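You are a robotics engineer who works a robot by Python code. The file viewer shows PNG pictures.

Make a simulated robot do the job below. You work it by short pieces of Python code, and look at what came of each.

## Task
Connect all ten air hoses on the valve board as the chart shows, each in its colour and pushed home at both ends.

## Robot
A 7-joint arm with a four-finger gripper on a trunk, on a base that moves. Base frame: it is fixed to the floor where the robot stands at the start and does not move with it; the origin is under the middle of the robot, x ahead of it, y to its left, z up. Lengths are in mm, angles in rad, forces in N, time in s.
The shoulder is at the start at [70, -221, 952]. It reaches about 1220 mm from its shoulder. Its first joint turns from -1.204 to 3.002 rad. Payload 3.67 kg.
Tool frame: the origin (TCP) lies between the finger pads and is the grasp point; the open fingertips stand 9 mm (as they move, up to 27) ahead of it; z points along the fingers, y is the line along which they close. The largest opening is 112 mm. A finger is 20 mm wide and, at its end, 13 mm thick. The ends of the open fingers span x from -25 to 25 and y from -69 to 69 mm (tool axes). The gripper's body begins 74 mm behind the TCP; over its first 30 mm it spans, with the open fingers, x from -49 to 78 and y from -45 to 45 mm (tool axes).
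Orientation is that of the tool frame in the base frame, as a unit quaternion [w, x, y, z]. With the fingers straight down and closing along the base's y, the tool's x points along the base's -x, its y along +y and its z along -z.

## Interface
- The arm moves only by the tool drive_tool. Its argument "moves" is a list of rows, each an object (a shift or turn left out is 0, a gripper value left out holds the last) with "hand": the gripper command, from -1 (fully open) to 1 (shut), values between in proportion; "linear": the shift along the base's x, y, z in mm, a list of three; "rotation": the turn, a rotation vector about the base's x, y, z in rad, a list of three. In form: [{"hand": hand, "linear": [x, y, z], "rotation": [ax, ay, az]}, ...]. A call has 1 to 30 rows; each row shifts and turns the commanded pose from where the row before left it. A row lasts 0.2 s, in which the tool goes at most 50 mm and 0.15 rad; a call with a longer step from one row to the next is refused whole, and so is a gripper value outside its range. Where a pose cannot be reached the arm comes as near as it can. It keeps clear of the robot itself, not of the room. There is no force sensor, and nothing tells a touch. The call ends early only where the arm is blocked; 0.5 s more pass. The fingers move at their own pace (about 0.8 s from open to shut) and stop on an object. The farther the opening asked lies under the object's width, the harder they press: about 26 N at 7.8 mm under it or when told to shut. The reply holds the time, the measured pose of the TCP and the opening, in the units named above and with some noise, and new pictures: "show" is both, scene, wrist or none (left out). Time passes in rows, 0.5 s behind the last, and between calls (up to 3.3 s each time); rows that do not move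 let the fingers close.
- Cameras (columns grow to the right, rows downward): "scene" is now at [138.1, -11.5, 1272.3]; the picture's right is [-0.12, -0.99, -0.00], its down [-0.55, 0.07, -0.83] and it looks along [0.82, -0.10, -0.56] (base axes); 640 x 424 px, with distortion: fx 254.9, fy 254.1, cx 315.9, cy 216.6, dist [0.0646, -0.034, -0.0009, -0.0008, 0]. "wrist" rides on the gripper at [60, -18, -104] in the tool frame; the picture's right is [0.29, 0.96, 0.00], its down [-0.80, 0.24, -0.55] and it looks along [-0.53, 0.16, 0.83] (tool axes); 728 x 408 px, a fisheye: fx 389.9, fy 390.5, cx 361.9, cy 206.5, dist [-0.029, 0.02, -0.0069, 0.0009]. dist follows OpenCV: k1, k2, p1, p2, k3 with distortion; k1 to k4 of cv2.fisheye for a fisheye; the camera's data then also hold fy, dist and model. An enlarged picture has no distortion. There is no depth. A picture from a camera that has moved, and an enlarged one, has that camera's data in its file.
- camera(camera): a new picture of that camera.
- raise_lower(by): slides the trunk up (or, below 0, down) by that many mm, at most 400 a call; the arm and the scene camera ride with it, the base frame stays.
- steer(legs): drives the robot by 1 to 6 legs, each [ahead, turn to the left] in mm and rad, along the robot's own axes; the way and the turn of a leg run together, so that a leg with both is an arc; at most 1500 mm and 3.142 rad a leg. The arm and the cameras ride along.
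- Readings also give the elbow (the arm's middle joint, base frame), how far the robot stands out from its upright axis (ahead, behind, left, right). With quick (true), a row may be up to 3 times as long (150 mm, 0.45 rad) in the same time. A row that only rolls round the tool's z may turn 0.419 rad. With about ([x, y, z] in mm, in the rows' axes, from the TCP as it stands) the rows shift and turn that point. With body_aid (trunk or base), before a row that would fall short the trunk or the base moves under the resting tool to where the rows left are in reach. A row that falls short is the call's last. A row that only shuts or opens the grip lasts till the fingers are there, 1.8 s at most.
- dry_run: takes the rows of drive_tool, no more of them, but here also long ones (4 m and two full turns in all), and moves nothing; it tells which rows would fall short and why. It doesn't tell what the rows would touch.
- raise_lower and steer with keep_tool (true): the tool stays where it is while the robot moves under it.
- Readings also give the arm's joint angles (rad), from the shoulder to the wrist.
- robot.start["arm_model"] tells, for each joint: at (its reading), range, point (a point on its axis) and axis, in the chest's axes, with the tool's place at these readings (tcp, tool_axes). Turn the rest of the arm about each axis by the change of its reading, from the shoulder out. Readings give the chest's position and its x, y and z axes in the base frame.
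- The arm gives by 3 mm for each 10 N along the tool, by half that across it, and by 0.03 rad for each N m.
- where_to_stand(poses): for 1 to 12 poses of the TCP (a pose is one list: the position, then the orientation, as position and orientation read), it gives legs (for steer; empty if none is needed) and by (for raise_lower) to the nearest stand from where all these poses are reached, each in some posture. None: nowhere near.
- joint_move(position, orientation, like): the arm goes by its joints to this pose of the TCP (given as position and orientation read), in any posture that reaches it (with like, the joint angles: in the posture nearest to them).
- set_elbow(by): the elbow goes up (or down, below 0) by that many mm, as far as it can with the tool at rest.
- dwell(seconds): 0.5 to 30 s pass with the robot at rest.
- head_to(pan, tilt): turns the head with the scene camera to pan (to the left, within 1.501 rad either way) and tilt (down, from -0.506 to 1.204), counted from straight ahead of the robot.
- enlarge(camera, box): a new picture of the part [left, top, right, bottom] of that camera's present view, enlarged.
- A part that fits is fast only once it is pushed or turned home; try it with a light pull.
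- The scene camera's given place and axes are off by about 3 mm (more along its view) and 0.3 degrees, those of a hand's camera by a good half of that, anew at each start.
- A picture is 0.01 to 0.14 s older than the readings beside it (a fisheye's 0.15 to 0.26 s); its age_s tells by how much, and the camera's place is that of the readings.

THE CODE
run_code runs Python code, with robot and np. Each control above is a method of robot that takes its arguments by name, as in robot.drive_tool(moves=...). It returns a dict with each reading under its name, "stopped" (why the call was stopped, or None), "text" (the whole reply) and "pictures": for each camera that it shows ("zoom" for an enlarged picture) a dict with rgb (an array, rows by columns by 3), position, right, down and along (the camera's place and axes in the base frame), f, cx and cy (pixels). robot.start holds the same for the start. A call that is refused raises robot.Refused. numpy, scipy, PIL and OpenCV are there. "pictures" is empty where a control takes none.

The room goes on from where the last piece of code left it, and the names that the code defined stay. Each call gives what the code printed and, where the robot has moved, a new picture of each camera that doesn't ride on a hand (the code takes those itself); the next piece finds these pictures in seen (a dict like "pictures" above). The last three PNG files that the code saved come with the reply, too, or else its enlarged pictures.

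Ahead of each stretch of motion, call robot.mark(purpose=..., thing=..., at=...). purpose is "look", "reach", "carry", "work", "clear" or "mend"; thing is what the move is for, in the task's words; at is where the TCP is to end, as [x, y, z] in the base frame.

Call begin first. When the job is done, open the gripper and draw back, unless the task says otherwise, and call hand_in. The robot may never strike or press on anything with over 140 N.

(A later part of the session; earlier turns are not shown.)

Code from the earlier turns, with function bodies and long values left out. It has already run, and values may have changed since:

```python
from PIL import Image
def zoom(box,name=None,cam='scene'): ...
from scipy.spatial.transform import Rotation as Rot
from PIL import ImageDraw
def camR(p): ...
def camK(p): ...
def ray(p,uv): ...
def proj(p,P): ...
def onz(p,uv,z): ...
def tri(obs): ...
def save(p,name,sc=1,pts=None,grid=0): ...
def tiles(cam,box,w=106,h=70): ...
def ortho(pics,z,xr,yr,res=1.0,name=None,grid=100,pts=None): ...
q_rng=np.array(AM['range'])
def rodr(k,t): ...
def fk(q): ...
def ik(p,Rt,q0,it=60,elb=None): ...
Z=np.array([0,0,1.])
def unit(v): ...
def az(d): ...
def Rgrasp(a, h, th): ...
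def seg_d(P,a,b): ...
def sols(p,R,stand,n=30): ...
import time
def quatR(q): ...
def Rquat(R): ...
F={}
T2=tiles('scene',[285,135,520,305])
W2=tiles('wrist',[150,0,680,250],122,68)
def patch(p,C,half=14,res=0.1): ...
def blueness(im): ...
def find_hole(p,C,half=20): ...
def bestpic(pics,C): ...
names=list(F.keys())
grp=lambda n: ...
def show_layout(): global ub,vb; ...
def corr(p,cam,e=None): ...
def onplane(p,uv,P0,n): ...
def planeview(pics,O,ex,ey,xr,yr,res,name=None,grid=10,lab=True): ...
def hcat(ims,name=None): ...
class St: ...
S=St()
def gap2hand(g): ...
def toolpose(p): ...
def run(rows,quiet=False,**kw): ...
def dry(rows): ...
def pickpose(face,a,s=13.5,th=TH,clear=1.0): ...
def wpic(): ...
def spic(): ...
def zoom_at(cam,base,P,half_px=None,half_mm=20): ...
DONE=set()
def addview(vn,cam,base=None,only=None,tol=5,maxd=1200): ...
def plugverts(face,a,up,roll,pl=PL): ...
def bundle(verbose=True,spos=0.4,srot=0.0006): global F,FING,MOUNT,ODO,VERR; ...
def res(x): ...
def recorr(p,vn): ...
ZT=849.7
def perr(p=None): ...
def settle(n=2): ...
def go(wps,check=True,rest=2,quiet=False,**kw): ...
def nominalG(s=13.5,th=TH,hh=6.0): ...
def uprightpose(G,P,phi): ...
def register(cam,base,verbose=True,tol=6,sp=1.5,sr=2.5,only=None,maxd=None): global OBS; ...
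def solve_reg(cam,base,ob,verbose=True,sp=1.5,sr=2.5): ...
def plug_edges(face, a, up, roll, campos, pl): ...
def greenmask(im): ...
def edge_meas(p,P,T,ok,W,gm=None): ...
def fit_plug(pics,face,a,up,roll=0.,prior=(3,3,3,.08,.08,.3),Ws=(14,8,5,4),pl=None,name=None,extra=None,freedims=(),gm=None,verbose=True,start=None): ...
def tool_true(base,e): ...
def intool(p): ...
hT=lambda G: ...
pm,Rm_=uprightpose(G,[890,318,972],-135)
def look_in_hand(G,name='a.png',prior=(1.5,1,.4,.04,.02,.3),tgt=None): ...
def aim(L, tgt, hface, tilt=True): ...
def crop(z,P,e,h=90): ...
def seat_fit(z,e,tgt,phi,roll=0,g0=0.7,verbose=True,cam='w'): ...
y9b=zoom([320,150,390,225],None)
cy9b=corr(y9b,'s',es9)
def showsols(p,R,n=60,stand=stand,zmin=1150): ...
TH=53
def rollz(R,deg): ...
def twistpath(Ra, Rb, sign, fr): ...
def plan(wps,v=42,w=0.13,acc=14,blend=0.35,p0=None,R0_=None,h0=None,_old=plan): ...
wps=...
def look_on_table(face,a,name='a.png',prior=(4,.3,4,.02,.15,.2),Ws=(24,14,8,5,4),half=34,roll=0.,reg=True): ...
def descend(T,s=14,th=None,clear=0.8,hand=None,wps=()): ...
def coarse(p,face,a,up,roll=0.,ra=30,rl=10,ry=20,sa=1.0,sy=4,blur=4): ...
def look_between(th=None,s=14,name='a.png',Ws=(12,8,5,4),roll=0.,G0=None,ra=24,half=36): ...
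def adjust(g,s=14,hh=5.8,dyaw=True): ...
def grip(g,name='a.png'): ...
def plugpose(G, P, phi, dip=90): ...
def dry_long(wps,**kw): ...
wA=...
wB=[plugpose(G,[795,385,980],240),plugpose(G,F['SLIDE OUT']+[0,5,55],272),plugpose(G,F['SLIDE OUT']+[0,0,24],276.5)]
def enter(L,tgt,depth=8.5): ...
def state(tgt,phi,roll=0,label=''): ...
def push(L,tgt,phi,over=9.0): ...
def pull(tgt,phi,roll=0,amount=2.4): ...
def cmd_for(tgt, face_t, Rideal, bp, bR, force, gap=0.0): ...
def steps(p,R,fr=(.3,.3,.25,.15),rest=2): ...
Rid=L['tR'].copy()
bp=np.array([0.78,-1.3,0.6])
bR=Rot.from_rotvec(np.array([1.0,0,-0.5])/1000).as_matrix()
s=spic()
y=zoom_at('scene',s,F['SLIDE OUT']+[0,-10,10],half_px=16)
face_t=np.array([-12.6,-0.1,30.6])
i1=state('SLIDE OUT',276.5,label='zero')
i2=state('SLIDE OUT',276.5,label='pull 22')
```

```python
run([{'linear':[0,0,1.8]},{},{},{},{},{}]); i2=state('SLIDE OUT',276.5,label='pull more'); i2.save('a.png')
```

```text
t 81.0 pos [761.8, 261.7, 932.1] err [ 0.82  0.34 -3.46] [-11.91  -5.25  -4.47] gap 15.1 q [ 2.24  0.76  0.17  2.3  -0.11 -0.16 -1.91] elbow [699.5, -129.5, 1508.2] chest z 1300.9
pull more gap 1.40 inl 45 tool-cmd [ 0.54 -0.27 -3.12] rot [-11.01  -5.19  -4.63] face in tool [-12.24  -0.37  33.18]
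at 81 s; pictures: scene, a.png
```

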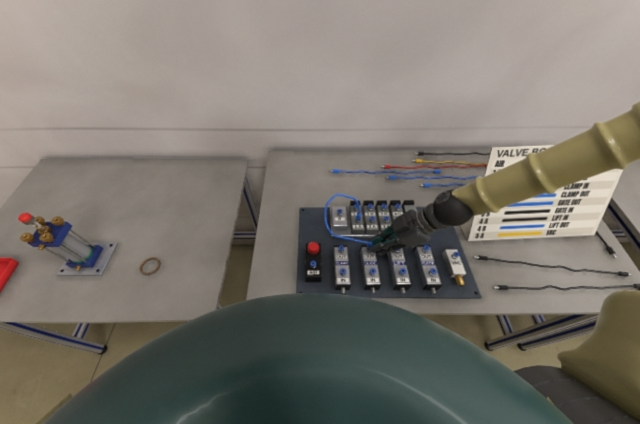

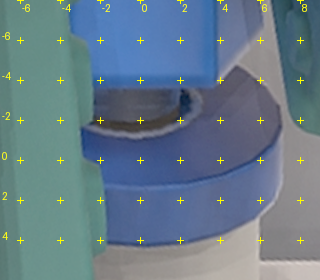

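```python
Gn=nominalG(13.8,52.9,7.0); face_t=Gn['face']
p,R=cmd_for('SLIDE OUT',face_t,Rid,bp,bR,0,gap=3.6)
rows=steps(p,R,fr=(.5,.5),rest=0); rows=[{'hand':gap2hand(21)}]+rows+[{},{'hand':1.0},{'hand':1.0}]
run(rows)
def state(tgt,phi,roll=0,label='',g0=0.5):
    w=wpic(); e=register('wrist',w,verbose=False); tp,tR=tool_true(w,e); z=zoom_at('wrist',w,F[tgt]+[0,0,8],half_mm=30)
    gg=max([seat_fit(z,e,tgt,phi,roll,g0=g_,verbose=False) for g_ in(g0,g0+2.5)],key=lambda g:g['inl']); S.gap=gg['face'][2]-F[tgt][2]; S.dz=(tp-S.p)[2]; S.face_t=tR.T@(gg['face']-tp); S.tp,S.tR=tp,tR
    print(label,'gap %.2f'%S.gap,'inl',gg['inl'],'tool-cmd',tp-S.p,'rot',Rot.from_matrix(tR@S.R.T).as_rotvec()*1000,'face in tool',S.face_t)
    return planeview([corr(z,'w',e)],F[tgt]+az(phi)*6.5,az(phi-90),-Z,(-7,9),(-8,6),0.05,grid=2).point(lambda v:int(255*(v/255)**0.6))
i0=state('SLIDE OUT',276.5,label='regrip',g0=2.5)
face_t=S.face_t.copy(); Rid=S.tR.copy(); bp=S.tp-S.p; bR=S.tR@S.R.T
run(steps(*cmd_for('SLIDE OUT',face_t,Rid,bp,bR,32),rest=3)); i1=state('SLIDE OUT',276.5,label='push'); hcat([i0,i1],'a.png');
```

```text
t 82.8 pos [760.9, 262.3, 934.7] err [-0.07 -0.07 -0.53] [3.26 3.34 2.24] gap 15.1 q [ 2.24  0.75  0.17  2.3  -0.11 -0.17 -1.9 ] elbow [702.3, -124.8, 1511.7] chest z 1302.1
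regrip gap 3.41 inl 78 tool-cmd [-0.11 -0.51 -0.2 ] rot [1.83 4.11 2.59] face in tool [-10.52  -0.78  32.43]
t 84.3 pos [761.6, 262.6, 930.4] err [ 0.78 -2.3   6.45] [18.88 -5.5  -1.12] gap 15.1 q [ 2.23  0.75  0.17  2.3  -0.11 -0.15 -1.9 ] elbow [703.9, -124.2, 1511.0] chest z 1302.0
push gap 0.11 inl 77 tool-cmd [ 0.49 -2.2   7.12] rot [20.43 -4.    0.38] face in tool [-10.57  -0.18  31.34]
at 84 s; pictures: scene, a.png
```

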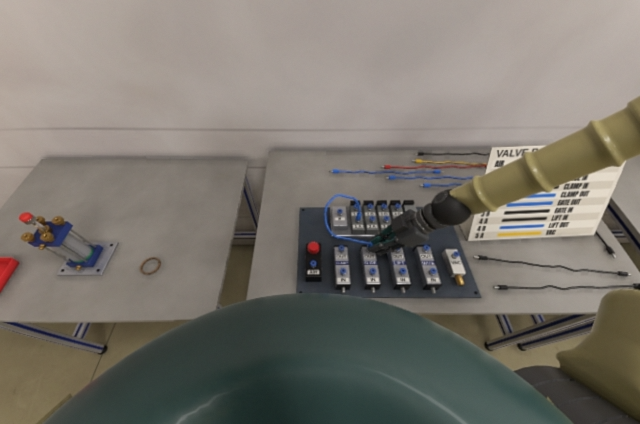

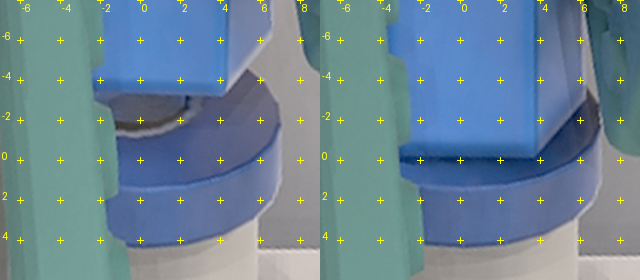

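```python
face_t=S.face_t.copy(); bp=np.array([0.5,-0.8,0.4])
p,R=cmd_for('SLIDE OUT',face_t,Rid,bp,bR,-19); run(steps(p,R,fr=(.35,.3,.2,.15),rest=5)); i2=state('SLIDE OUT',276.5,label='pull 19'); i2.save('a.png')
```

```text
t 86.2 pos [762.1, 262.8, 931.5] err [ 0.9   0.56 -3.49] [-17.73  -2.83   5.42] gap 15.1 q [ 2.24  0.75  0.17  2.3  -0.07 -0.16 -1.94] elbow [701.8, -120.9, 1508.8] chest z 1302.6
pull 19 gap 1.49 inl 76 tool-cmd [ 0.32  0.24 -2.66] rot [-14.98  -3.41   3.85] face in tool [-10.62  -0.15  31.47]
at 86 s; pictures: scene, a.png
```

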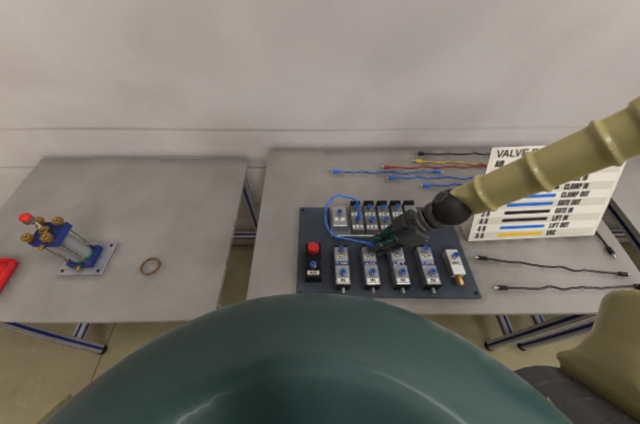

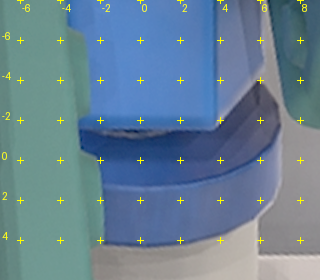

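```python
face_t=S.face_t.copy()
run(steps(*cmd_for('SLIDE OUT',face_t,Rid,bp,bR,28),rest=2)); i1=state('SLIDE OUT',276.5,label='push')
def release(tgt,Rid,bp,bR,gap=27):
    p,R=cmd_for(tgt,S.face_t,Rid,bp,bR,2)
    rows=steps(p,R,fr=(.5,.5),rest=0)+[{'hand':gap2hand(gap)},{}]
    run(rows)
robot.mark(purpose='clear',thing='blue air hose in SLIDE OUT',at=(S.p-S.R[:,2]*60).tolist())
release('SLIDE OUT',Rid,bp,bR); i2=state('SLIDE OUT',276.5,label='released'); hcat([i1,i2],'a.png'); DONE.add('SLIDE OUT')
zoom([300,130,460,290],'b.png');
```

```text
t 87.5 pos [760.9, 264.1, 930.2] err [ 0.09 -1.38  6.7 ] [17.76 -5.19 -1.19] gap 15.1 q [ 2.23  0.74  0.17  2.3  -0.08 -0.15 -1.93] elbow [709.8, -122.6, 1513.4] chest z 1302.2
push gap 0.13 inl 77 tool-cmd [ 0.49 -2.64  7.52] rot [14.48 -4.14  0.27] face in tool [-10.57  -0.19  31.17]
t 88.9 pos [760.1, 262.3, 928.6] err [-0.88 -1.53 -1.09] [-1.87 -4.01  1.44] gap 26.8 q [ 2.23  0.74  0.17  2.3  -0.08 -0.15 -1.93] elbow [704.4, -122.9, 1511.4] chest z 1302.4
released gap 0.12 inl 101 tool-cmd [-2.04 -0.24  0.15] rot [-1.39 -1.3   2.31] face in tool [-10.31  -2.55  29.71]
at 89 s; pictures: scene, a.png, b.png
```

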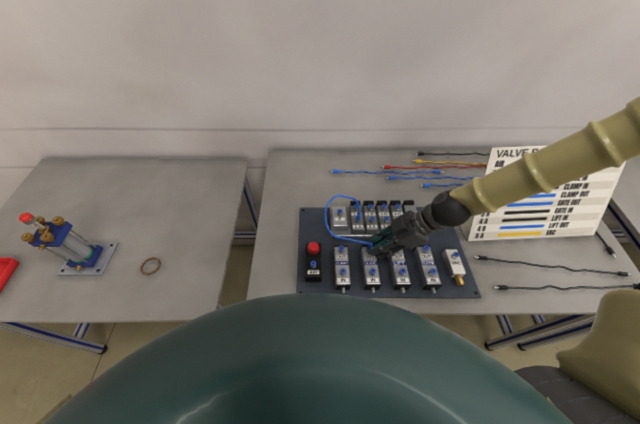

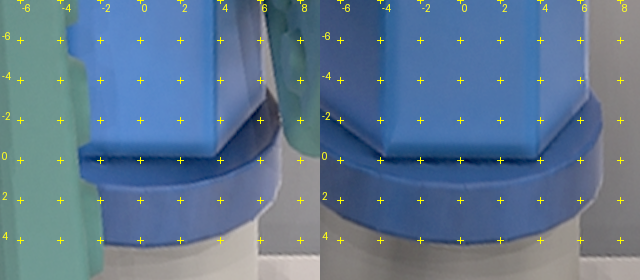

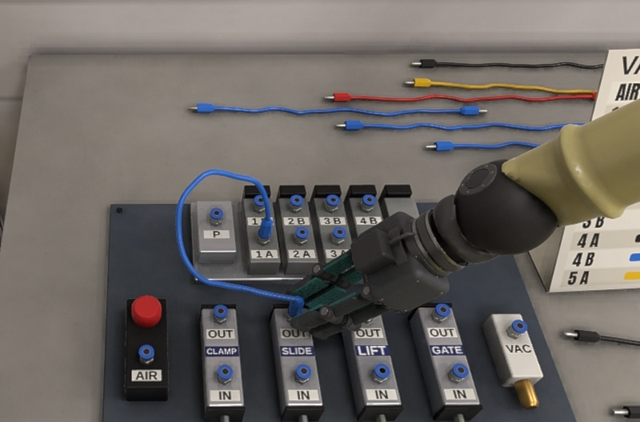

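```python
from scipy.optimize import minimize
show_=None
vb=unit(F['CLAMP IN']-F['GATE IN']+F['CLAMP OUT']-F['GATE OUT']); ub=np.cross(vb,Z); O_=F['GATE IN']*[1,1,0]
def B2W(u,v,z=0): return O_+u*ub+v*vb+Z*z
def W2B(P): P=np.array(P); return np.stack([(P-O_)@ub,(P-O_)@vb,P[...,2]],-1)
BOX=[(-30,275,-135,395,856)]+[(-28,88,85*i-20,85*i+20,894) for i in range(4)]+[(147,250,11+46*i-19,11+46*i+19,902) for i in range(5)]+[(250,268,11+46*i-16,11+46*i+16,908) for i in range(5)]+[(170,245,230,275,902),(-10,100,319,363,898),(62,92,326,356,915),(15,75,-101,-69,888)]
BOX=np.array(BOX,float)
def hose_sim(A,Bp,X0=None,rigidA=True,rigidB=False,Lg=95.,Lh=388.,N=22,others=(),mplug=70.,free=False):
    # A,Bp: tails of the plugs (upright); free: end B lies loose. Returns the nodes
    l=Lh/N; EI=Lg**3; FP=np.array([W2B(F[n]) for n in names]); top=np.array([F[n][2]+(26 if n in DONE else 0) for n in names])
    Ot=np.concatenate(others) if len(others) else None
    def E(x):
        X=np.r_[[A],x.reshape(-1,3)] if free else np.r_[[A],x.reshape(-1,3),[Bp]]; g=np.zeros_like(X)
        e=np.diff(X,axis=0); n=np.linalg.norm(e,axis=1); t=e/n[:,None]; ks=EI/l**3*20
        En=0.5*ks*((n-l)**2).sum(); ge=ks*(n-l)[:,None]*t; gt=np.zeros_like(t); kb=EI/l
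        En+=kb*(1-(t[1:]*t[:-1]).sum(1)).sum(); gt[1:]-=kb*t[:-1]; gt[:-1]-=kb*t[1:]
        if rigidA: En+=2*kb*(1-t[0,2]); gt[0,2]-=2*kb
        if rigidB and not free: En+=2*kb*(1+t[-1,2]); gt[-1,2]+=2*kb
        ge+=(gt-t*(gt*t).sum(1)[:,None])/n[:,None]; g[1:]+=ge; g[:-1]-=ge
        En+=l*X[:,2].sum(); g[:,2]+=l
        if free: En+=mplug*X[-1,2]; g[-1,2]+=mplug
        kc=30.; d=np.maximum(ZT+3-X[:,2],0); En+=.5*kc*(d**2).sum(); g[:,2]-=kc*d
        Q=W2B(X)
        for b in BOX:
            c=np.clip(Q,[b[0],b[2],0],[b[1],b[3],b[4]-6]); D=Q-c; r=np.linalg.norm(D,axis=1)+1e-9; d=np.maximum(9-r,0)
            if d.any(): En+=.5*kc*(d**2).sum(); G_=-kc*d[:,None]*D/r[:,None]; g+=G_[:,:1]*ub+G_[:,1:2]*vb+G_[:,2:]*Z
        D=Q[2:-2,None]-FP[None]; D[...,2]=np.maximum(Q[2:-2,None,2]-(top-10),0); r=np.linalg.norm(D,axis=2)+1e-9; d=np.maximum(14-r,0); En+=.5*kc*(d**2).sum(); G_=(-kc*d[...,None]*D/r[...,None]).sum(1); g[2:-2]+=G_[:,:1]*ub+G_[:,1:2]*vb+G_[:,2:]*Z
        if Ot is not None:
            D=X[:,None]-Ot[None]; r=np.linalg.norm(D,axis=2)+1e-9; d=np.maximum(13-r,0); En+=.5*kc*(d**2).sum(); g+=(-kc*d[...,None]*D/r[...,None]).sum(1)
        return En/1e3,(g[1:] if free else g[1:-1]).ravel()/1e3
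    x0=(X0[1:] if free else X0[1:-1]).ravel(); so=minimize(E,x0,jac=True,method='L-BFGS-B',options=dict(maxiter=3000,maxcor=30,ftol=1e-12,gtol=1e-4))
    return np.r_[[A],so.x.reshape(-1,3)] if free else np.r_[[A],so.x.reshape(-1,3),[Bp]]
def bow(A,Bp,side,N=22,Lh=388.):
    # first guess: a bow towards the vector side
    t=np.linspace(0,1,200)[:,None]
    for h in np.arange(0,250,2.):
        C=A+(Bp-A)*t+h*unit(side)*np.sin(np.pi*t)**0.7; s_=np.r_[0,np.cumsum(np.linalg.norm(np.diff(C,axis=0),axis=1))]
        if s_[-1]>=Lh: break
    return np.array([np.interp(np.linspace(0,s_[-1],N+1),s_,C[:,j]) for j in range(3)]).T
tailof=lambda n:F[n]+[0,0,26]
s=spic(); es=register('scene',s); y=zoom([300,160,420,270]); cy=corr(y,'s',es); im=Image.fromarray(y['rgb']); d=ImageDraw.Draw(im)
im2=Image.fromarray(y9b['rgb']); d2=ImageDraw.Draw(im2)
for Lg,col in((75,'red'),(95,'yellow'),(120,'lime'),(160,'magenta')):
    t0=time.time(); X=hose_sim(tailof('1A'),tailof('SLIDE OUT'),bow(tailof('1A'),tailof('SLIDE OUT'),vb+Z),Lg=Lg); d.line([tuple(q) for q in proj(cy,X)],fill=col)
    Xf=hose_sim(tailof('1A'),None,bow(tailof('1A'),np.array([1160,370,856.]),Z),Lg=Lg,free=True,mplug=0); d2.line([tuple(q) for q in proj(cy9b,Xf)],fill=col)
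    print(Lg,round(time.time()-t0,1),X[::3,2].round(),'| free',Xf[::3][:,[0,2]].round().tolist())
hcat([im,im2],'a.png');
```

```text
reg scene 15  e [ 0.89  1.65 -0.86 -0.55  1.62 -0.52] rms 0.73
75 0.4 [946. 977. 959. 922. 893. 891. 906. 929.] | free [[859.0, 946.0], [897.0, 972.0], [941.0, 944.0], [976.0, 905.0], [1016.0, 871.0], [1065.0, 854.0], [1118.0, 852.0], [1170.0, 852.0]]
95 0.4 [946. 986. 985. 955. 917. 896. 903. 928.] | free [[859.0, 946.0], [892.0, 982.0], [942.0, 969.0], [982.0, 936.0], [1021.0, 900.0], [1065.0, 872.0], [1115.0, 856.0], [1167.0, 851.0]]
120 0.4 [ 946.  992. 1010.  993.  955.  924.  917.  931.] | free [[859.0, 946.0], [885.0, 989.0], [935.0, 998.0], [984.0, 979.0], [1028.0, 949.0], [1069.0, 917.0], [1112.0, 886.0], [1156.0, 859.0]]
160 0.7 [ 946.  999. 1050. 1087. 1090. 1053. 1001.  953.] | free [[859.0, 946.0], [878.0, 994.0], [924.0, 1019.0], [976.0, 1018.0], [1025.0, 1001.0], [1070.0, 975.0], [1113.0, 944.0], [1155.0, 912.0]]
at 89 s; pictures: a.png
```

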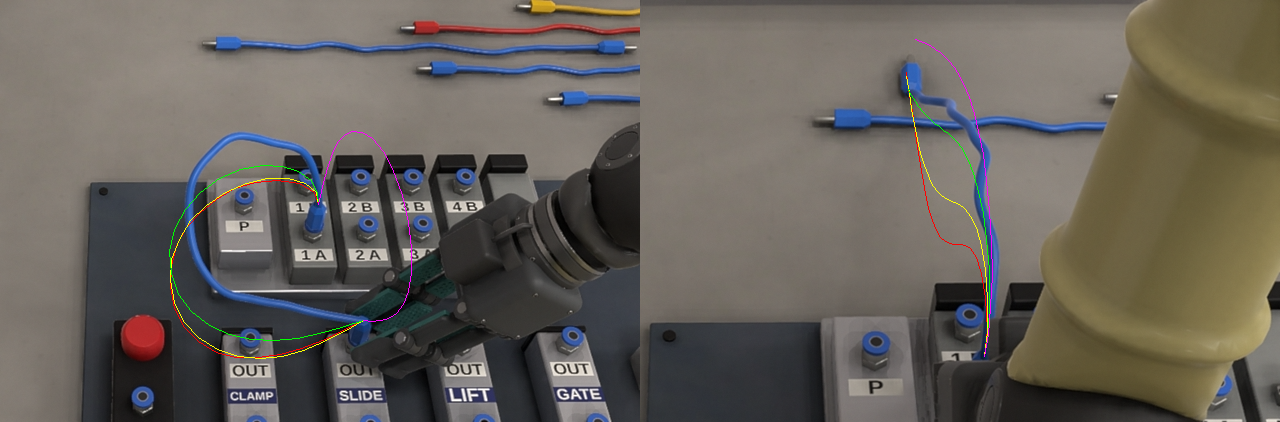

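```python
pairs={'R':('P','AIR'),'b':('1B','SLIDE IN'),'c':('2A','CLAMP IN'),'d':('2B','CLAMP OUT'),'e':('3A','GATE OUT'),'f':('3B','GATE IN'),'g':('4A','LIFT IN'),'h':('4B','LIFT OUT'),'Y':('5A','VAC')}
def drawmap(curves,name=None,sc=0.75,ur=(-80,380),vr=(-260,500)):
    im=Image.new('RGB',(int((vr[1]-vr[0])*sc),int((ur[1]-ur[0])*sc)),(235,235,235)); d=ImageDraw.Draw(im); xy=lambda q:((vr[1]-q[1])*sc,(ur[1]-q[0])*sc)
    for b in BOX: d.rectangle([xy((b[1],b[3])),xy((b[0],b[2]))],outline=(150,150,150))
    for n in names: x,y=xy(W2B(F[n])); d.ellipse([x-4,y-4,x+4,y+4],fill=(0,0,0) if n in DONE else (0,120,255))
    for X,col in curves:
        Q=W2B(X); d.line([xy(q) for q in Q],fill=col,width=2)
        for q in Q[3:-1:4]: d.text(xy(q),'%d'%(q[2]-912),fill=col)
    if name: im.save(name)
    return im
ims=[]
for k,(A_,B_) in pairs.items():
    cs=[]
    for side,col in((vb+Z*.5,'red'),(Z+vb*.03,'green'),(-vb+Z*.5,'blue')):
        cs.append((hose_sim(tailof(A_),tailof(B_),bow(tailof(A_),tailof(B_),side),Lg=122),col))
    ims.append(drawmap(cs,sc=0.62))
im=Image.new('RGB',(ims[0].width*3,ims[0].height*3))
for i,q in enumerate(ims): im.paste(q,((i%3)*q.width,(i//3)*q.height))
im.save('a.png')
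zb=[recorr(p,'s2') for p in T2]; wb=[recorr(p,'w2') for p in W2]
hcat([planeview(q,F['2B']*[1,1,0]+[0,0,zz],-vb,-ub,(-30,30),(-50,20),0.25) for zz in(906,910,914) for q in(zb,wb)],'b.png');
```

```text
at 89 s; pictures: a.png, b.png
```

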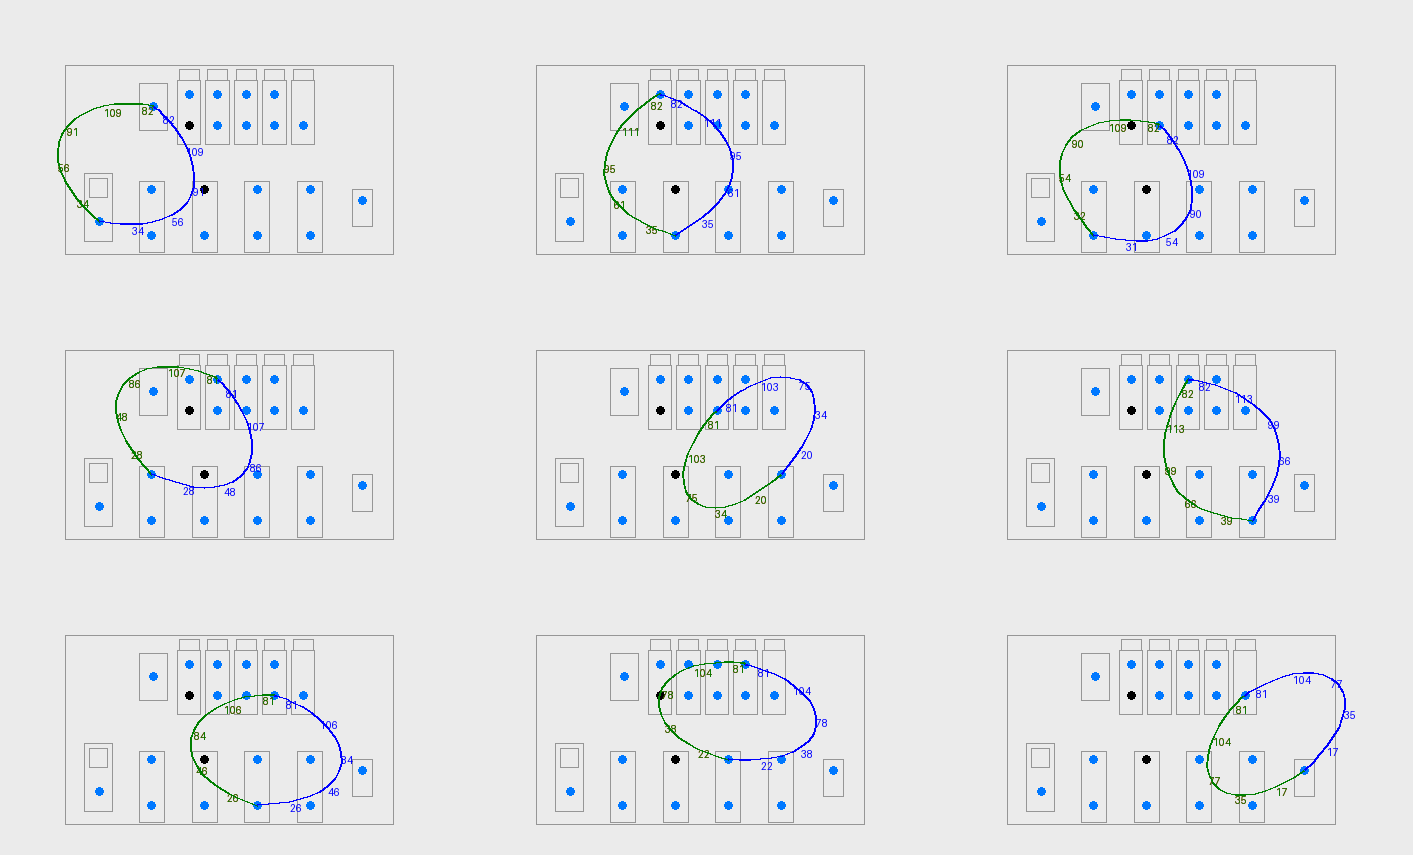

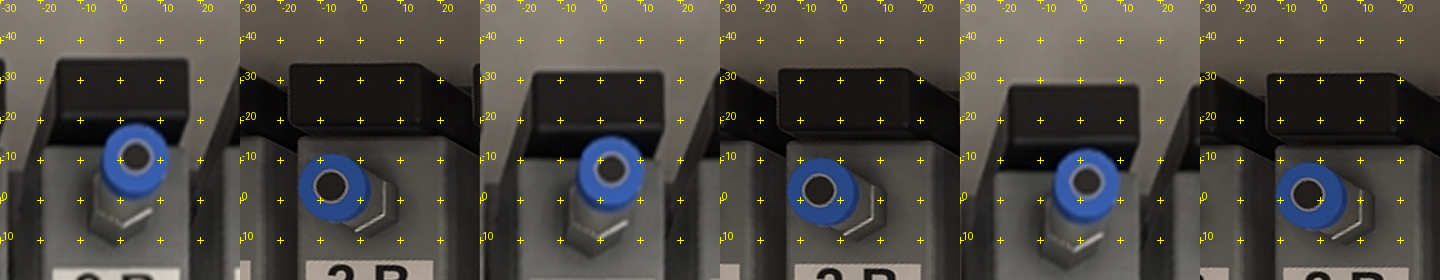

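```python
def chest():
    r=S.last; return np.array(r['chest position']),np.array(r['chest axes']).T
def follow(poses,q0,c=None,Rb=None,W=None,k0=0.,qref=None):
    if c is None: c,Rb=chest()
    q=np.array(q0,float); out=[]; W=np.ones(7) if W is None else np.array(W)
    for p,R in poses:
        pl_,Rl=Rb.T@(p-c),Rb.T@R
        for it in range(12):
            x,Rq,pts,axs=fk(q); e=np.r_[(pl_-x)/300,Rot.from_matrix(Rl@Rq.T).as_rotvec()]
            J=np.r_[np.cross(axs,x-pts).T/300,axs.T]; Jw=J/W; Ji=Jw.T@np.linalg.inv(Jw@J.T+1e-4*np.eye(6))
            dq=Ji@e
            if it==0 and k0: dq+=k0*(np.eye(7)-Ji@J)@((qref-q)/W)
            dq*=min(1,0.05/max(np.abs(dq).max(),1e-9)); q=np.clip(q+dq,q_rng[:,0],q_rng[:,1])
        out.append(q.copy())
    return np.array(out)
c0=np.array([250.5,403.5,1302]); Rb0=rodr(Z,0.105)
def poseq(q): x,R,_,_=fk(np.array(q)); return Rb0@x+c0,Rb0@R
cases=[]
def addcase(q0,q1,mid):
    p0,Ra=poseq(q0); p1,Rb_=poseq(q1); cases.append((q0,q1,plan(list(mid)+[(p1,Rb_)],p0=p0,R0_=Ra)[1]))
addcase([2.96,.007,-.511,1.937,.094,-1.044,-.553],[2.42,-.22,-.09,1.77,-.48,-.9,-.57],[])
addcase([2.42,-.22,-.09,1.77,-.48,-.9,-.57],[2.02,-.21,-.09,1.63,-1.22,-.86,-.52],[])
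addcase([1.93,-.21,-.11,1.58,-1.25,-.84,-.46],[2.2,.86,.48,1.97,-.77,-.4,-.89],[])
addcase([2.2,.86,.48,1.97,-.77,-.4,-.89],[2.27,.02,.24,2.46,.32,.86,-.24],[(pm,Rm_)])
addcase([2.21,.02,.23,2.43,.29,.89,-.23],[1.6,.59,1.06,1.72,.43,.99,1.78],[w_[:2] for w_ in wps[1:3]])
addcase([1.53,.56,1.05,1.63,.38,.94,1.81],[2.03,.3,.83,2.34,.81,1.13,-.92],wA[:3])
addcase([2.03,.3,.83,2.34,.81,1.13,-.92],[2.3,.74,.14,2.31,-.07,-.2,-1.91],wB[:2])
for q0,q1,ps in cases: print(follow(ps,q0,c0,Rb0)[-1],np.array(q1))
```

```text
[ 2.4  -0.35 -0.21  1.77 -0.26 -0.85 -0.74] [ 2.42 -0.22 -0.09  1.77 -0.48 -0.9  -0.57]
[ 1.98 -0.4  -0.3   1.63 -0.93 -0.67 -0.66] [ 2.02 -0.21 -0.09  1.63 -1.22 -0.86 -0.52]
[ 2.19  0.87  0.5   1.97 -0.8  -0.41 -0.87] [ 2.2   0.86  0.48  1.97 -0.77 -0.4  -0.89]
[ 2.27  0.01  0.24  2.46  0.31  0.86 -0.23] [ 2.27  0.02  0.24  2.46  0.32  0.86 -0.24]
[1.59 0.59 1.07 1.72 0.43 0.99 1.77] [1.6  0.59 1.06 1.72 0.43 0.99 1.78]
[ 1.99  0.33  0.87  2.34  0.81  1.17 -0.96] [ 2.03  0.3   0.83  2.34  0.81  1.13 -0.92]
[ 2.3   0.74  0.14  2.31 -0.05 -0.2  -1.93] [ 2.3   0.74  0.14  2.31 -0.07 -0.2  -1.91]
at 89 s; pictures: none, as the robot has not moved
```

```python
chartP=np.array([(1-t)*((1-s_)*np.array([868,-36,850])+s_*np.array([929,-456,850]))+t*((1-s_)*np.array([1013,-12,1116])+s_*np.array([1079,-432,1116])) for t in np.linspace(0,1,18) for s_ in np.linspace(0,1,28)])
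def grip_pts(gap=27):
    P=[]
    for x in(-25,25):
        for sg in(-1,1): P+=[(x,sg*gap/2,27),(x,sg*(gap/2+13),22),(x*1.1,sg*(gap/2+16),-22),(x,sg*45,-70),(x,sg*42,-125)]
    for y in(-20,20): P+=[(-49,y,-88),(-49,y,-125)]
    for y in(-38,2): P+=[(78,y,-104),(78,y,-130),(50,y,-95)]
    return np.array(P,float)
def height_at(P):
    Q=W2B(P); h=np.full(len(P),ZT)
    for b in BOX: m=(Q[:,0]>b[0]-1)&(Q[:,0]<b[1]+1)&(Q[:,1]>b[2]-1)&(Q[:,1]<b[3]+1); h[m]=np.maximum(h[m],b[4])
    for n in names: m=np.hypot(*(P[:,:2]-F[n][:2]).T)<12; h[m]=np.maximum(h[m],F[n][2]+(28 if n in DONE else 0))
    return h
def check(wps,verbose=True,q0=None,c=None,**kw):
    rows,poses=plan(wps,**kw); c_,Rb=chest(); c=c_ if c is None else c; qs=follow(poses,S.last['joint angles'] if q0 is None else q0,c,Rb); cl=[];gl=[];hl=[];um=[];er=[]; GP=grip_pts()
    for q,(p,R) in zip(qs,poses):
        x,_,pts,_=fk(q); W=pts@Rb.T+c; er.append(np.linalg.norm(Rb@x+c-p))
        cl.append(min(seg_d(chartP,W[3],W[5]).min()-48,seg_d(chartP,W[5],p-R[:,2]*90).min()-50,seg_d(chartP,W[1],W[3]).min()-65))
        P=p+GP@R.T; gl.append(np.linalg.norm(P[:,None]-chartP[None],axis=2).min()); hl.append((P[:,2]-height_at(P)).min()); um.append(max(W2B(P)[:,0].max(),W2B(W[5])[0]+48))
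    mar=np.minimum(qs-q_rng[:,0],q_rng[:,1]-qs)
    if verbose: print('rows',len(rows),'arm-chart %d (row %d)  hand-chart %d  max u %d  miss %.1f'%(min(cl),np.argmin(cl),min(gl),max(um),max(er)),'joint margins',mar.min(0),'min|q6| %.2f'%abs(qs[:,5]).min(),'\n height',np.round(hl).astype(int).tolist(),'\n end q',qs[-1],'elbow',W[3].round())
    return qs
def plug_from_scene(guess_face,a,name=None,ra=14,rl=12,ry=16,reg=None):
    s=spic(); es=register('scene',s,verbose=False) if reg is None else reg; y=zoom_at('scene',s,np.array(guess_face,float),half_px=16); cy=corr(y,'s',es)
    f,a=coarse(cy,np.array([guess_face[0],guess_face[1],ZT+6.5]),a,Z,ra=ra,rl=rl,ry=ry,blur=3)
    g=fit_plug([cy],f,a,Z,name='',prior=(4,.2,4,.01,.15,.1),Ws=(8,5,4)); print('face',g['face'],'az %.1f'%np.degrees(np.arctan2(g['a'][1],g['a'][0])))
    if name: hcat([Image.fromarray(y['rgb'])]+S.fitims,name)
    return g
gr=plug_from_scene([1183,217],az(95),'a.png')
TH=60
ppr,Rpr=pickpose(gr['face'],gr['a'],s=12.5,th=TH)
wps=[(S.p-S.R[:,2]*50,None),([900,200,1085],twistpath(S.R,Rpr,1,.4)),([1110,215,1020],twistpath(S.R,Rpr,1,.85)),(ppr+[0,0,45],Rpr)]
qs=check(wps+[(ppr,)],v=45,w=0.145,acc=15)
```

```text
Traceback (most recent call last):
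  File "code69", line 29, in <module>
    gr=plug_from_scene([1183,217],az(95),'a.png')
  File "code69", line 24, in plug_from_scene
    s=spic(); es=register('scene',s,verbose=False) if reg is None else reg; y=zoom_at('scene',s,np.array(guess_face,float),half_px=16); cy=corr(y,'s',es)
                                                                              ~~~~~~~^^^^^^^^^^^^^^^^^^^^^^^^^^^^^^^^^^^^^^^^^^^^^^^^^
  File "code18", line 6, in zoom_at
    pc=corr(base,cam); u=proj(pc,P); d=np.linalg.norm(np.array(P)-pc['position']); H,W=base['rgb'].shape[:2]
                         ~~~~^^^^^^
  File "code4", line 16, in proj
    P=np.atleast_2d(np.array(P,float)); c=(P-np.array(p['position']))@camR(p); m=p.get('model')
                                           ~^~~~~~~~~~~~~~~~~~~~~~~~
ValueError: operands could not be broadcast together with shapes (1,2) (3,)
at 89 s; pictures: 570_zoom.png, 571_zoom.png, 572_zoom.png
```

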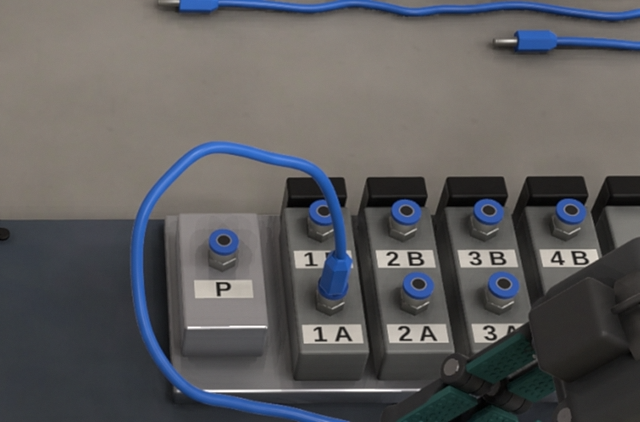

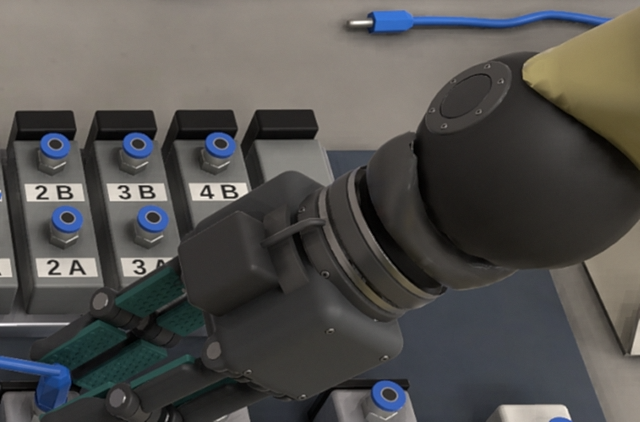

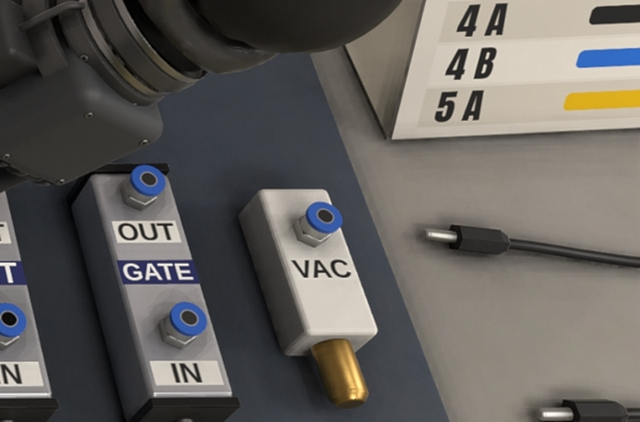

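```python
gr=plug_from_scene([1180,217,856],az(95),'a.png')
TH=60
ppr,Rpr=pickpose(gr['face'],gr['a'],s=12.5,th=TH)
wps=[(S.p-S.R[:,2]*50,None),([900,200,1085],twistpath(S.R,Rpr,1,.4)),([1110,215,1020],twistpath(S.R,Rpr,1,.85)),(ppr+[0,0,45],Rpr)]
qs=check(wps+[(ppr,)],v=45,w=0.145,acc=15)
```

```text
fit n 156 inl 128 x [ 0.46 -0.01 -0.63] [0.19 2.22 2.98] {} sd [0.17 0.2  0.29] [0.52 1.01]
face [1174.78  213.95  856.22] az 96.8
rows 26 arm-chart 16 (row 25)  hand-chart 96  max u 527  miss 0.1 joint margins [0.48 0.7  2.42 0.21 1.85 0.59 1.07] min|q6| 0.18 
 height [41, 64, 57, 67, 90, 106, 91, 104, 98, 106, 130, 132, 116, 131, 122, 160, 153, 146, 139, 133, 119, 97, 71, 44, 16, 1] 
 end q [ 1.68  0.3  -0.07  0.92  1.02 -1.42  0.71] elbow [ 854.   85. 1320.]
at 89 s; pictures: a.png
```

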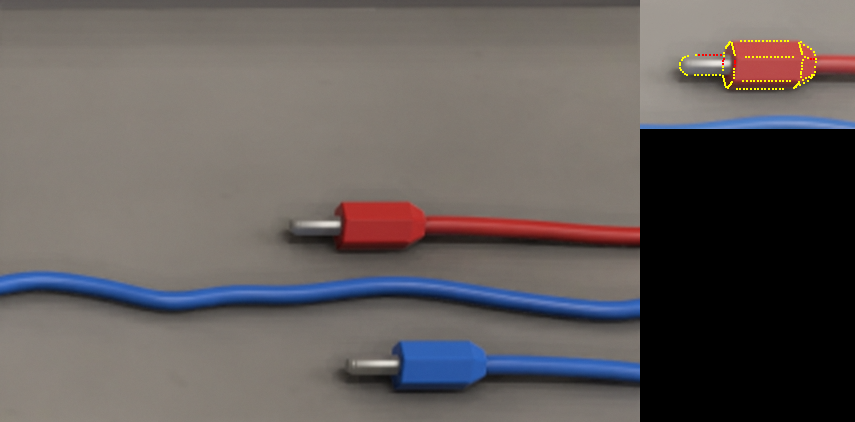

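```python
def swivel(q,amount):
    # moves along the null space; + moves the elbow to the left
    q=np.array(q,float); x0,R0q,_,_=fk(q)
    for i in range(int(abs(amount)/0.02)):
        x,R,pts,axs=fk(q); J=np.r_[np.cross(axs,x-pts).T/300,axs.T]; n=np.linalg.svd(J)[2][-1]
        w=unit(pts[5]-pts[1]); de=fk(q+n*1e-3)[2][3]-pts[3]; rad=pts[3]-pts[1]; rad-=w*(rad@w); s_=np.cross(rad,de)@w/(rad@rad)/1e-3
        q=q-n/s_*0.02*np.sign(amount); q=ik(x0,R0q,q)[0]
    return q
c,Rb=chest()
for th in(60,55):
    p_,R_=pickpose(gr['face'],gr['a'],s=12.5,th=th)
    w_=[(S.p-S.R[:,2]*50,None),([900,200,1085],twistpath(S.R,R_,1,.4)),([1110,215,1020],twistpath(S.R,R_,1,.85)),(p_+[0,0,45],R_),(p_,)]
    for sw in(0,0.4,0.7):
        q0=swivel(S.last['joint angles'],sw); print(th,sw,'start elbow',(Rb@fk(q0)[2][3]+c).round()); check(w_,q0=q0,v=45,w=0.145,acc=15)
```

```text
60 0 start elbow [ 706. -122. 1510.]
rows 26 arm-chart 16 (row 25)  hand-chart 96  max u 527  miss 0.1 joint margins [0.48 0.7  2.42 0.21 1.85 0.59 1.07] min|q6| 0.18 
 height [41, 64, 57, 67, 90, 106, 91, 104, 98, 106, 130, 132, 116, 131, 122, 160, 153, 146, 139, 133, 119, 97, 71, 44, 16, 1] 
 end q [ 1.68  0.3  -0.07  0.92  1.02 -1.42  0.71] elbow [ 854.   85. 1320.]
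60 0.4 start elbow [ 742.  -23. 1562.]
rows 26 arm-chart 39 (row 25)  hand-chart 96  max u 527  miss 0.1 joint margins [0.56 0.46 2.17 0.21 1.54 0.44 0.03] min|q6| 0.34 
 height [41, 64, 57, 67, 90, 106, 91, 104, 98, 106, 130, 132, 116, 131, 122, 160, 153, 146, 139, 133, 119, 97, 71, 44, 16, 1] 
 end q [ 1.65  0.16 -0.37  0.92  1.32 -1.56  0.65] elbow [ 863.  146. 1308.]
60 0.7 start elbow [ 744.  -15. 1565.]
rows 26 arm-chart 39 (row 25)  hand-chart 96  max u 527  miss 0.1 joint margins [0.57 0.45 2.16 0.21 1.54 0.43 0.  ] min|q6| 0.36 
 height [41, 64, 57, 67, 90, 106, 91, 104, 98, 106, 130, 132, 116, 131, 122, 160, 153, 146, 139, 133, 119, 97, 71, 44, 16, 1] 
 end q [ 1.65  0.16 -0.38  0.92  1.33 -1.56  0.65] elbow [ 863.  147. 1307.]
55 0 start elbow [ 706. -122. 1510.]
rows 26 arm-chart 34 (row 25)  hand-chart 97  max u 527  miss 0.1 joint margins [0.48 0.67 2.42 0.21 1.86 0.65 1.07] min|q6| 0.18 
 height [41, 64, 57, 67, 90, 106, 92, 105, 98, 106, 130, 132, 116, 131, 122, 161, 153, 146, 140, 133, 119, 97, 71, 44, 16, 1] 
 end q [ 1.72  0.27 -0.12  0.97  1.   -1.36  0.71] elbow [ 855.  101. 1340.]
55 0.4 start elbow [ 742.  -23. 1562.]
rows 26 arm-chart 50 (row 16)  hand-chart 97  max u 527  miss 0.1 joint margins [0.56 0.43 2.14 0.21 1.56 0.49 0.03] min|q6| 0.34 
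 height [41, 64, 57, 67, 90, 106, 92, 105, 98, 106, 130, 132, 116, 131, 122, 161, 153, 146, 140, 133, 119, 97, 71, 44, 16, 1] 
 end q [ 1.68  0.13 -0.41  0.97  1.31 -1.5   0.64] elbow [ 863.  165. 1325.]
55 0.7 start elbow [ 744.  -15. 1565.]
rows 26 arm-chart 50 (row 16)  hand-chart 97  max u 527  miss 0.1 joint margins [0.56 0.42 2.13 0.21 1.55 0.49 0.  ] min|q6| 0.36 
 height [41, 64, 57, 67, 90, 106, 92, 105, 98, 106, 130, 132, 116, 131, 122, 161, 153, 146, 140, 133, 119, 97, 71, 44, 16, 1] 
 end q [ 1.68  0.12 -0.41  0.97  1.31 -1.51  0.64] elbow [ 864.  166. 1324.]
at 89 s; pictures: none, as the robot has not moved
```

```python
TH=56
ppr,Rpr=pickpose(gr['face'],gr['a'],s=13.5,th=TH)
wps=[(S.p-S.R[:,2]*50,None),([900,200,1085],twistpath(S.R,Rpr,1,.4)),([1110,225,1020],twistpath(S.R,Rpr,1,.85)),(ppr+[0,0,45],Rpr)]
robot.mark(purpose='reach',thing='red air hose',at=ppr.tolist())
go(wps,v=45,w=0.145,acc=15)
def look_on_table(face,a,name='a.png',prior=(4,.3,4,.02,.15,.2),Ws=(12,8,5,4),half=36,roll=0.,reg=False,ra=10,rl=8,ry=8):
    w=wpic(); e=register('wrist',w,maxd=330) if reg else np.zeros(6); z=zoom_at('wrist',w,face-a*5,half_mm=half); cz=corr(z,'w',e); tp,tR=tool_true(w,e)
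    f,a=coarse(cz,face,a,Z,roll,ra=ra,rl=rl,ry=ry,blur=3)
    g=fit_plug([cz],f,a,Z,roll,name='',prior=prior,Ws=Ws)
    print('face',g['face'],'az %.1f dip %.1f'%(np.degrees(np.arctan2(g['a'][1],g['a'][0])),np.degrees(np.arcsin(-g['a'][2]))),'tool-cmd',tp-S.p,Rot.from_matrix(tR@S.R.T).as_rotvec()*1000)
    if name: hcat([Image.fromarray(w['rgb'])]+S.fitims,name)
    return dict(w=w,e=e,z=z,cz=cz,tp=tp,tR=tR,g=g)
T=look_on_table(gr['face'],gr['a'])
zoom([300,140,500,272],'b.png');
```

```text
t 94.5 pos [1176.6, 192.2, 929.2] err [-0.74 -0.16 -2.21] [ 5.3  -4.54 -0.68] gap 26.8 q [ 1.79  0.28 -0.12  1.02  0.99 -1.37  0.71] elbow [853.3, 97.1, 1376.0] chest z 1302.0
fit n 158 inl 140 x [ 0.39  0.1  -0.02] [0.76 0.09 2.28] {} sd [0.12 0.28 0.05] [0.49 0.17]
face [1174.98  214.37  856.46] az 96.7 dip -1.0 tool-cmd [-0.5   0.28 -1.39] [ 4.15 -4.84  1.47]
at 95 s; pictures: scene, a.png, b.png
```

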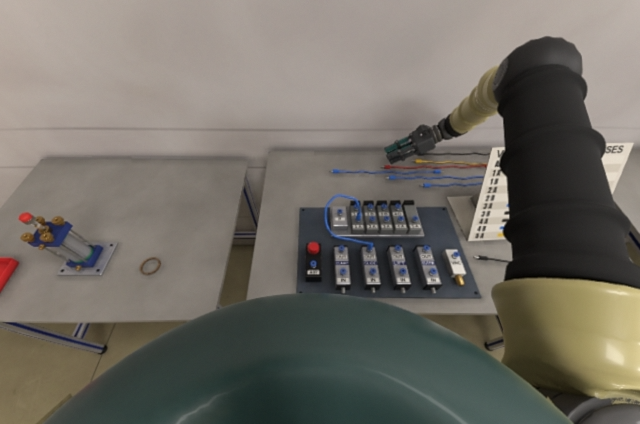

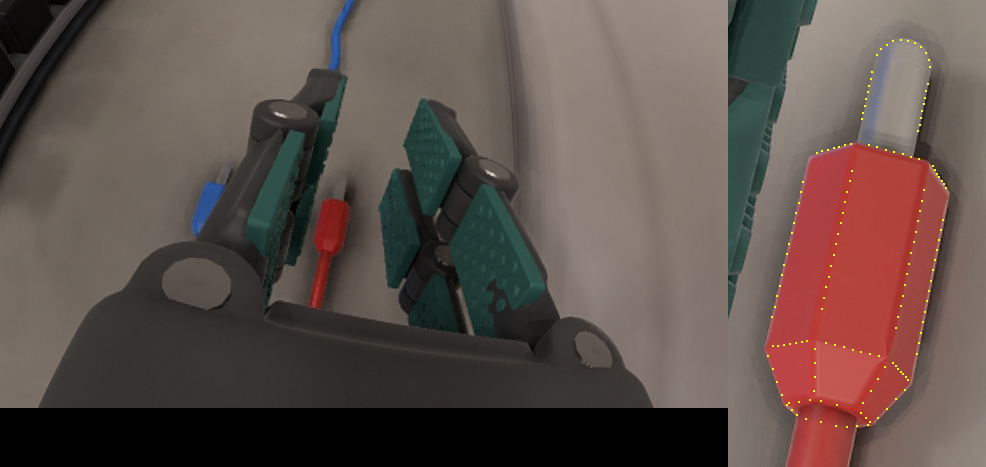

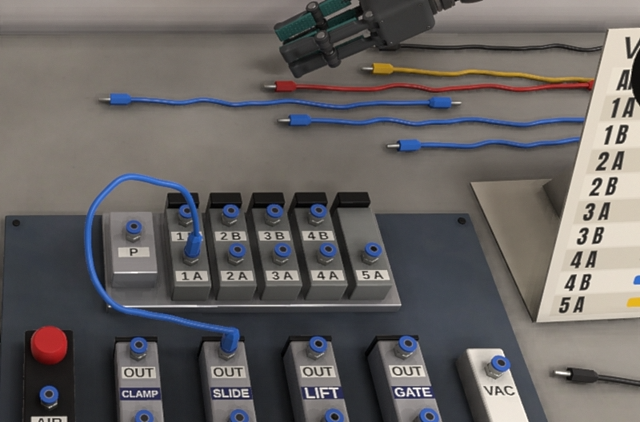

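```python
T['g']['face']=T['g']['face']+ub*1.5
descend(T,s=13.5,clear=0.6); g=look_between(s=13.5,ra=6)
```

```text
t 96.0 pos [1179.0, 192.9, 891.4] err [-0.49  0.23  4.  ] [ 3.47  5.66 -5.51] gap 26.8 q [ 1.71  0.28 -0.1   0.95  0.99 -1.37  0.73] elbow [852.9, 95.4, 1336.5] chest z 1302.3
fit n 147 inl 122 x [ 2.06 -3.82  0.39] [ 0.36 -0.12  0.88] {} sd [0.26 0.52 0.07] [0.55 0.17]
s 13.6  axis over C1 1.9  y -1.4  th 55.6  yaw -0.1  C2 under face 14.6  C1 z 853.9
at 96 s; pictures: scene, a.png
```

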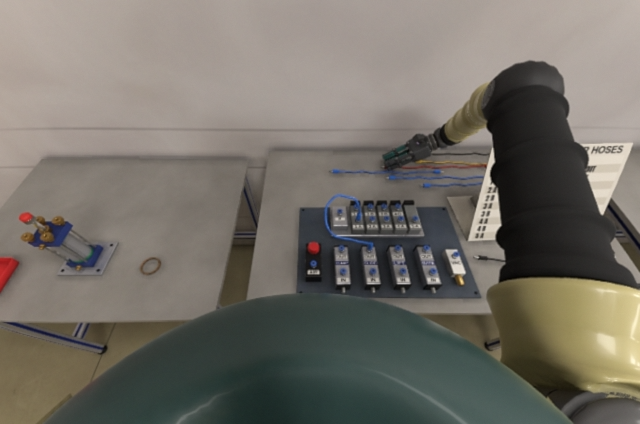

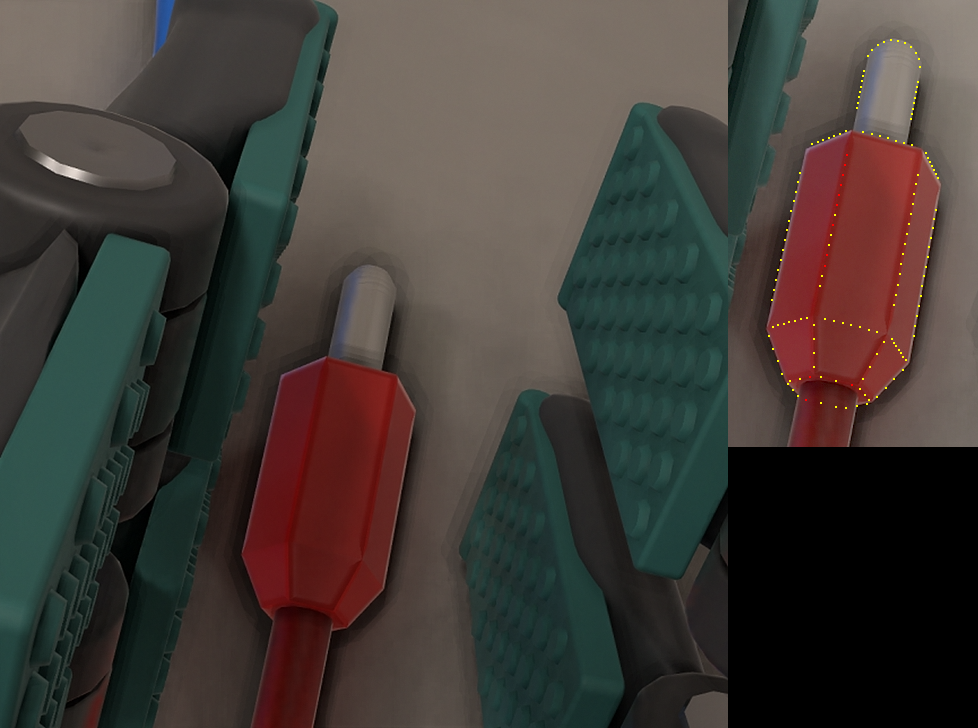

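```python
s=spic(); es=register('scene',s,verbose=False); y=zoom_at('scene',s,T['g']['face'],half_px=14); cy=corr(y,'s',es)
save(y,'a.png',1.5); print([onz(cy,proj(cy,T['g']['face'])+[20,dy],ZT+3) for dy in(0,40,60,80)])
```

```text
[array([1181.24,  207.51,  852.7 ]), array([1163.92,  208.39,  852.7 ]), array([1155.39,  208.82,  852.7 ]), array([1146.94,  209.26,  852.7 ])]
at 96 s; pictures: a.png
```

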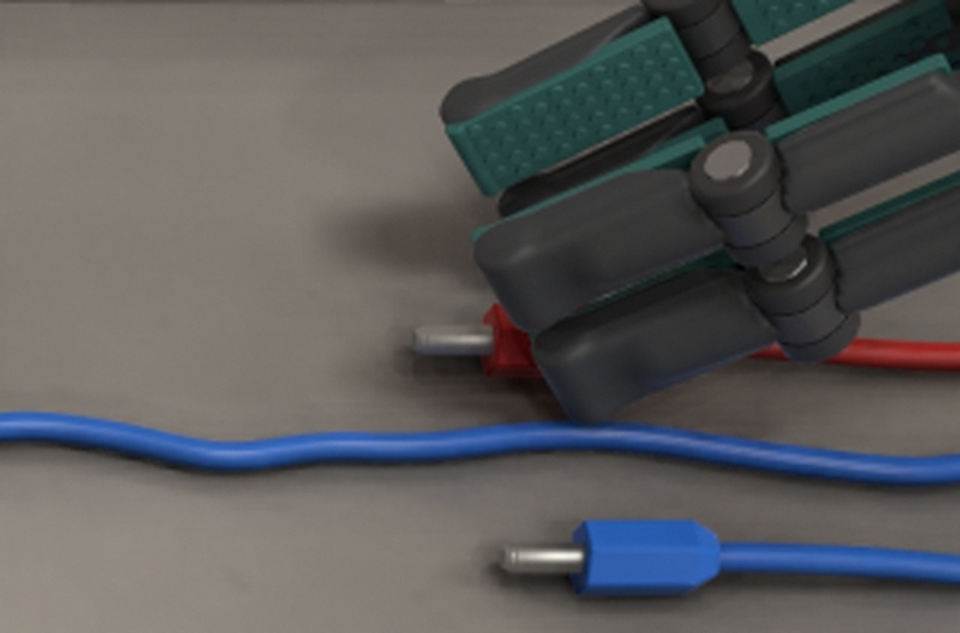

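```python
run([{'hand':gap2hand(20)},{'linear':[0,0,-1.2]},{},{}]); g=look_between(s=13.5,ra=6)
```

```text
t 97.2 pos [1178.5, 192.5, 891.3] err [-0.99 -0.17  5.1 ] [ 7.37  4.57 -2.96] gap 20.0 q [ 1.71  0.28 -0.1   0.95  0.99 -1.37  0.73] elbow [855.6, 94.0, 1338.9] chest z 1302.2
fit n 135 inl 119 x [ 2.22 -3.41  0.69] [ 0.23 -0.15  0.16] {} sd [0.29 0.6  0.09] [0.54 0.16]
s 13.7  axis over C1 2.3  y -1.1  th 55.8  yaw -0.1  C2 under face 14.4  C1 z 854.7
at 97 s; pictures: scene, a.png
```

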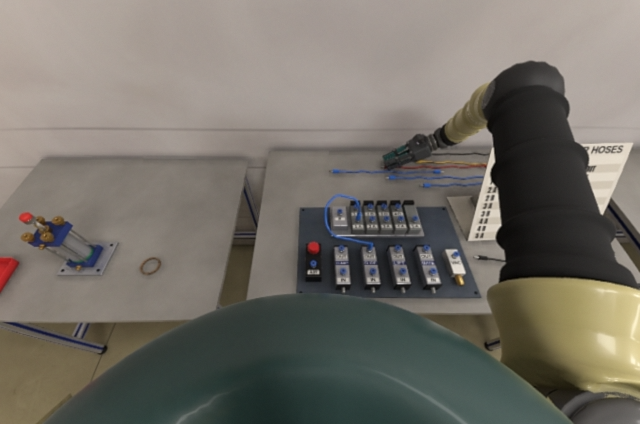

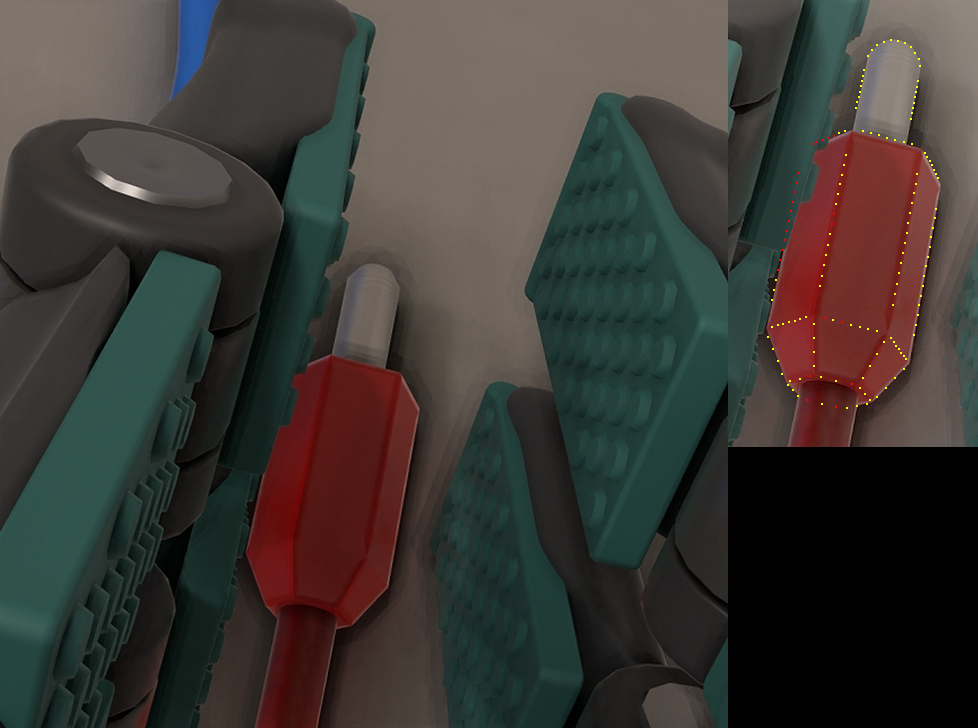

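```python
s=spic(); y=zoom_at('scene',s,T['g']['face'],half_px=14); save(y,'a.png',1.5); zoom([410,70,540,190],'b.png'); save(wpic(),'c.png')
```

```text
at 97 s; pictures: a.png, b.png, c.png
```

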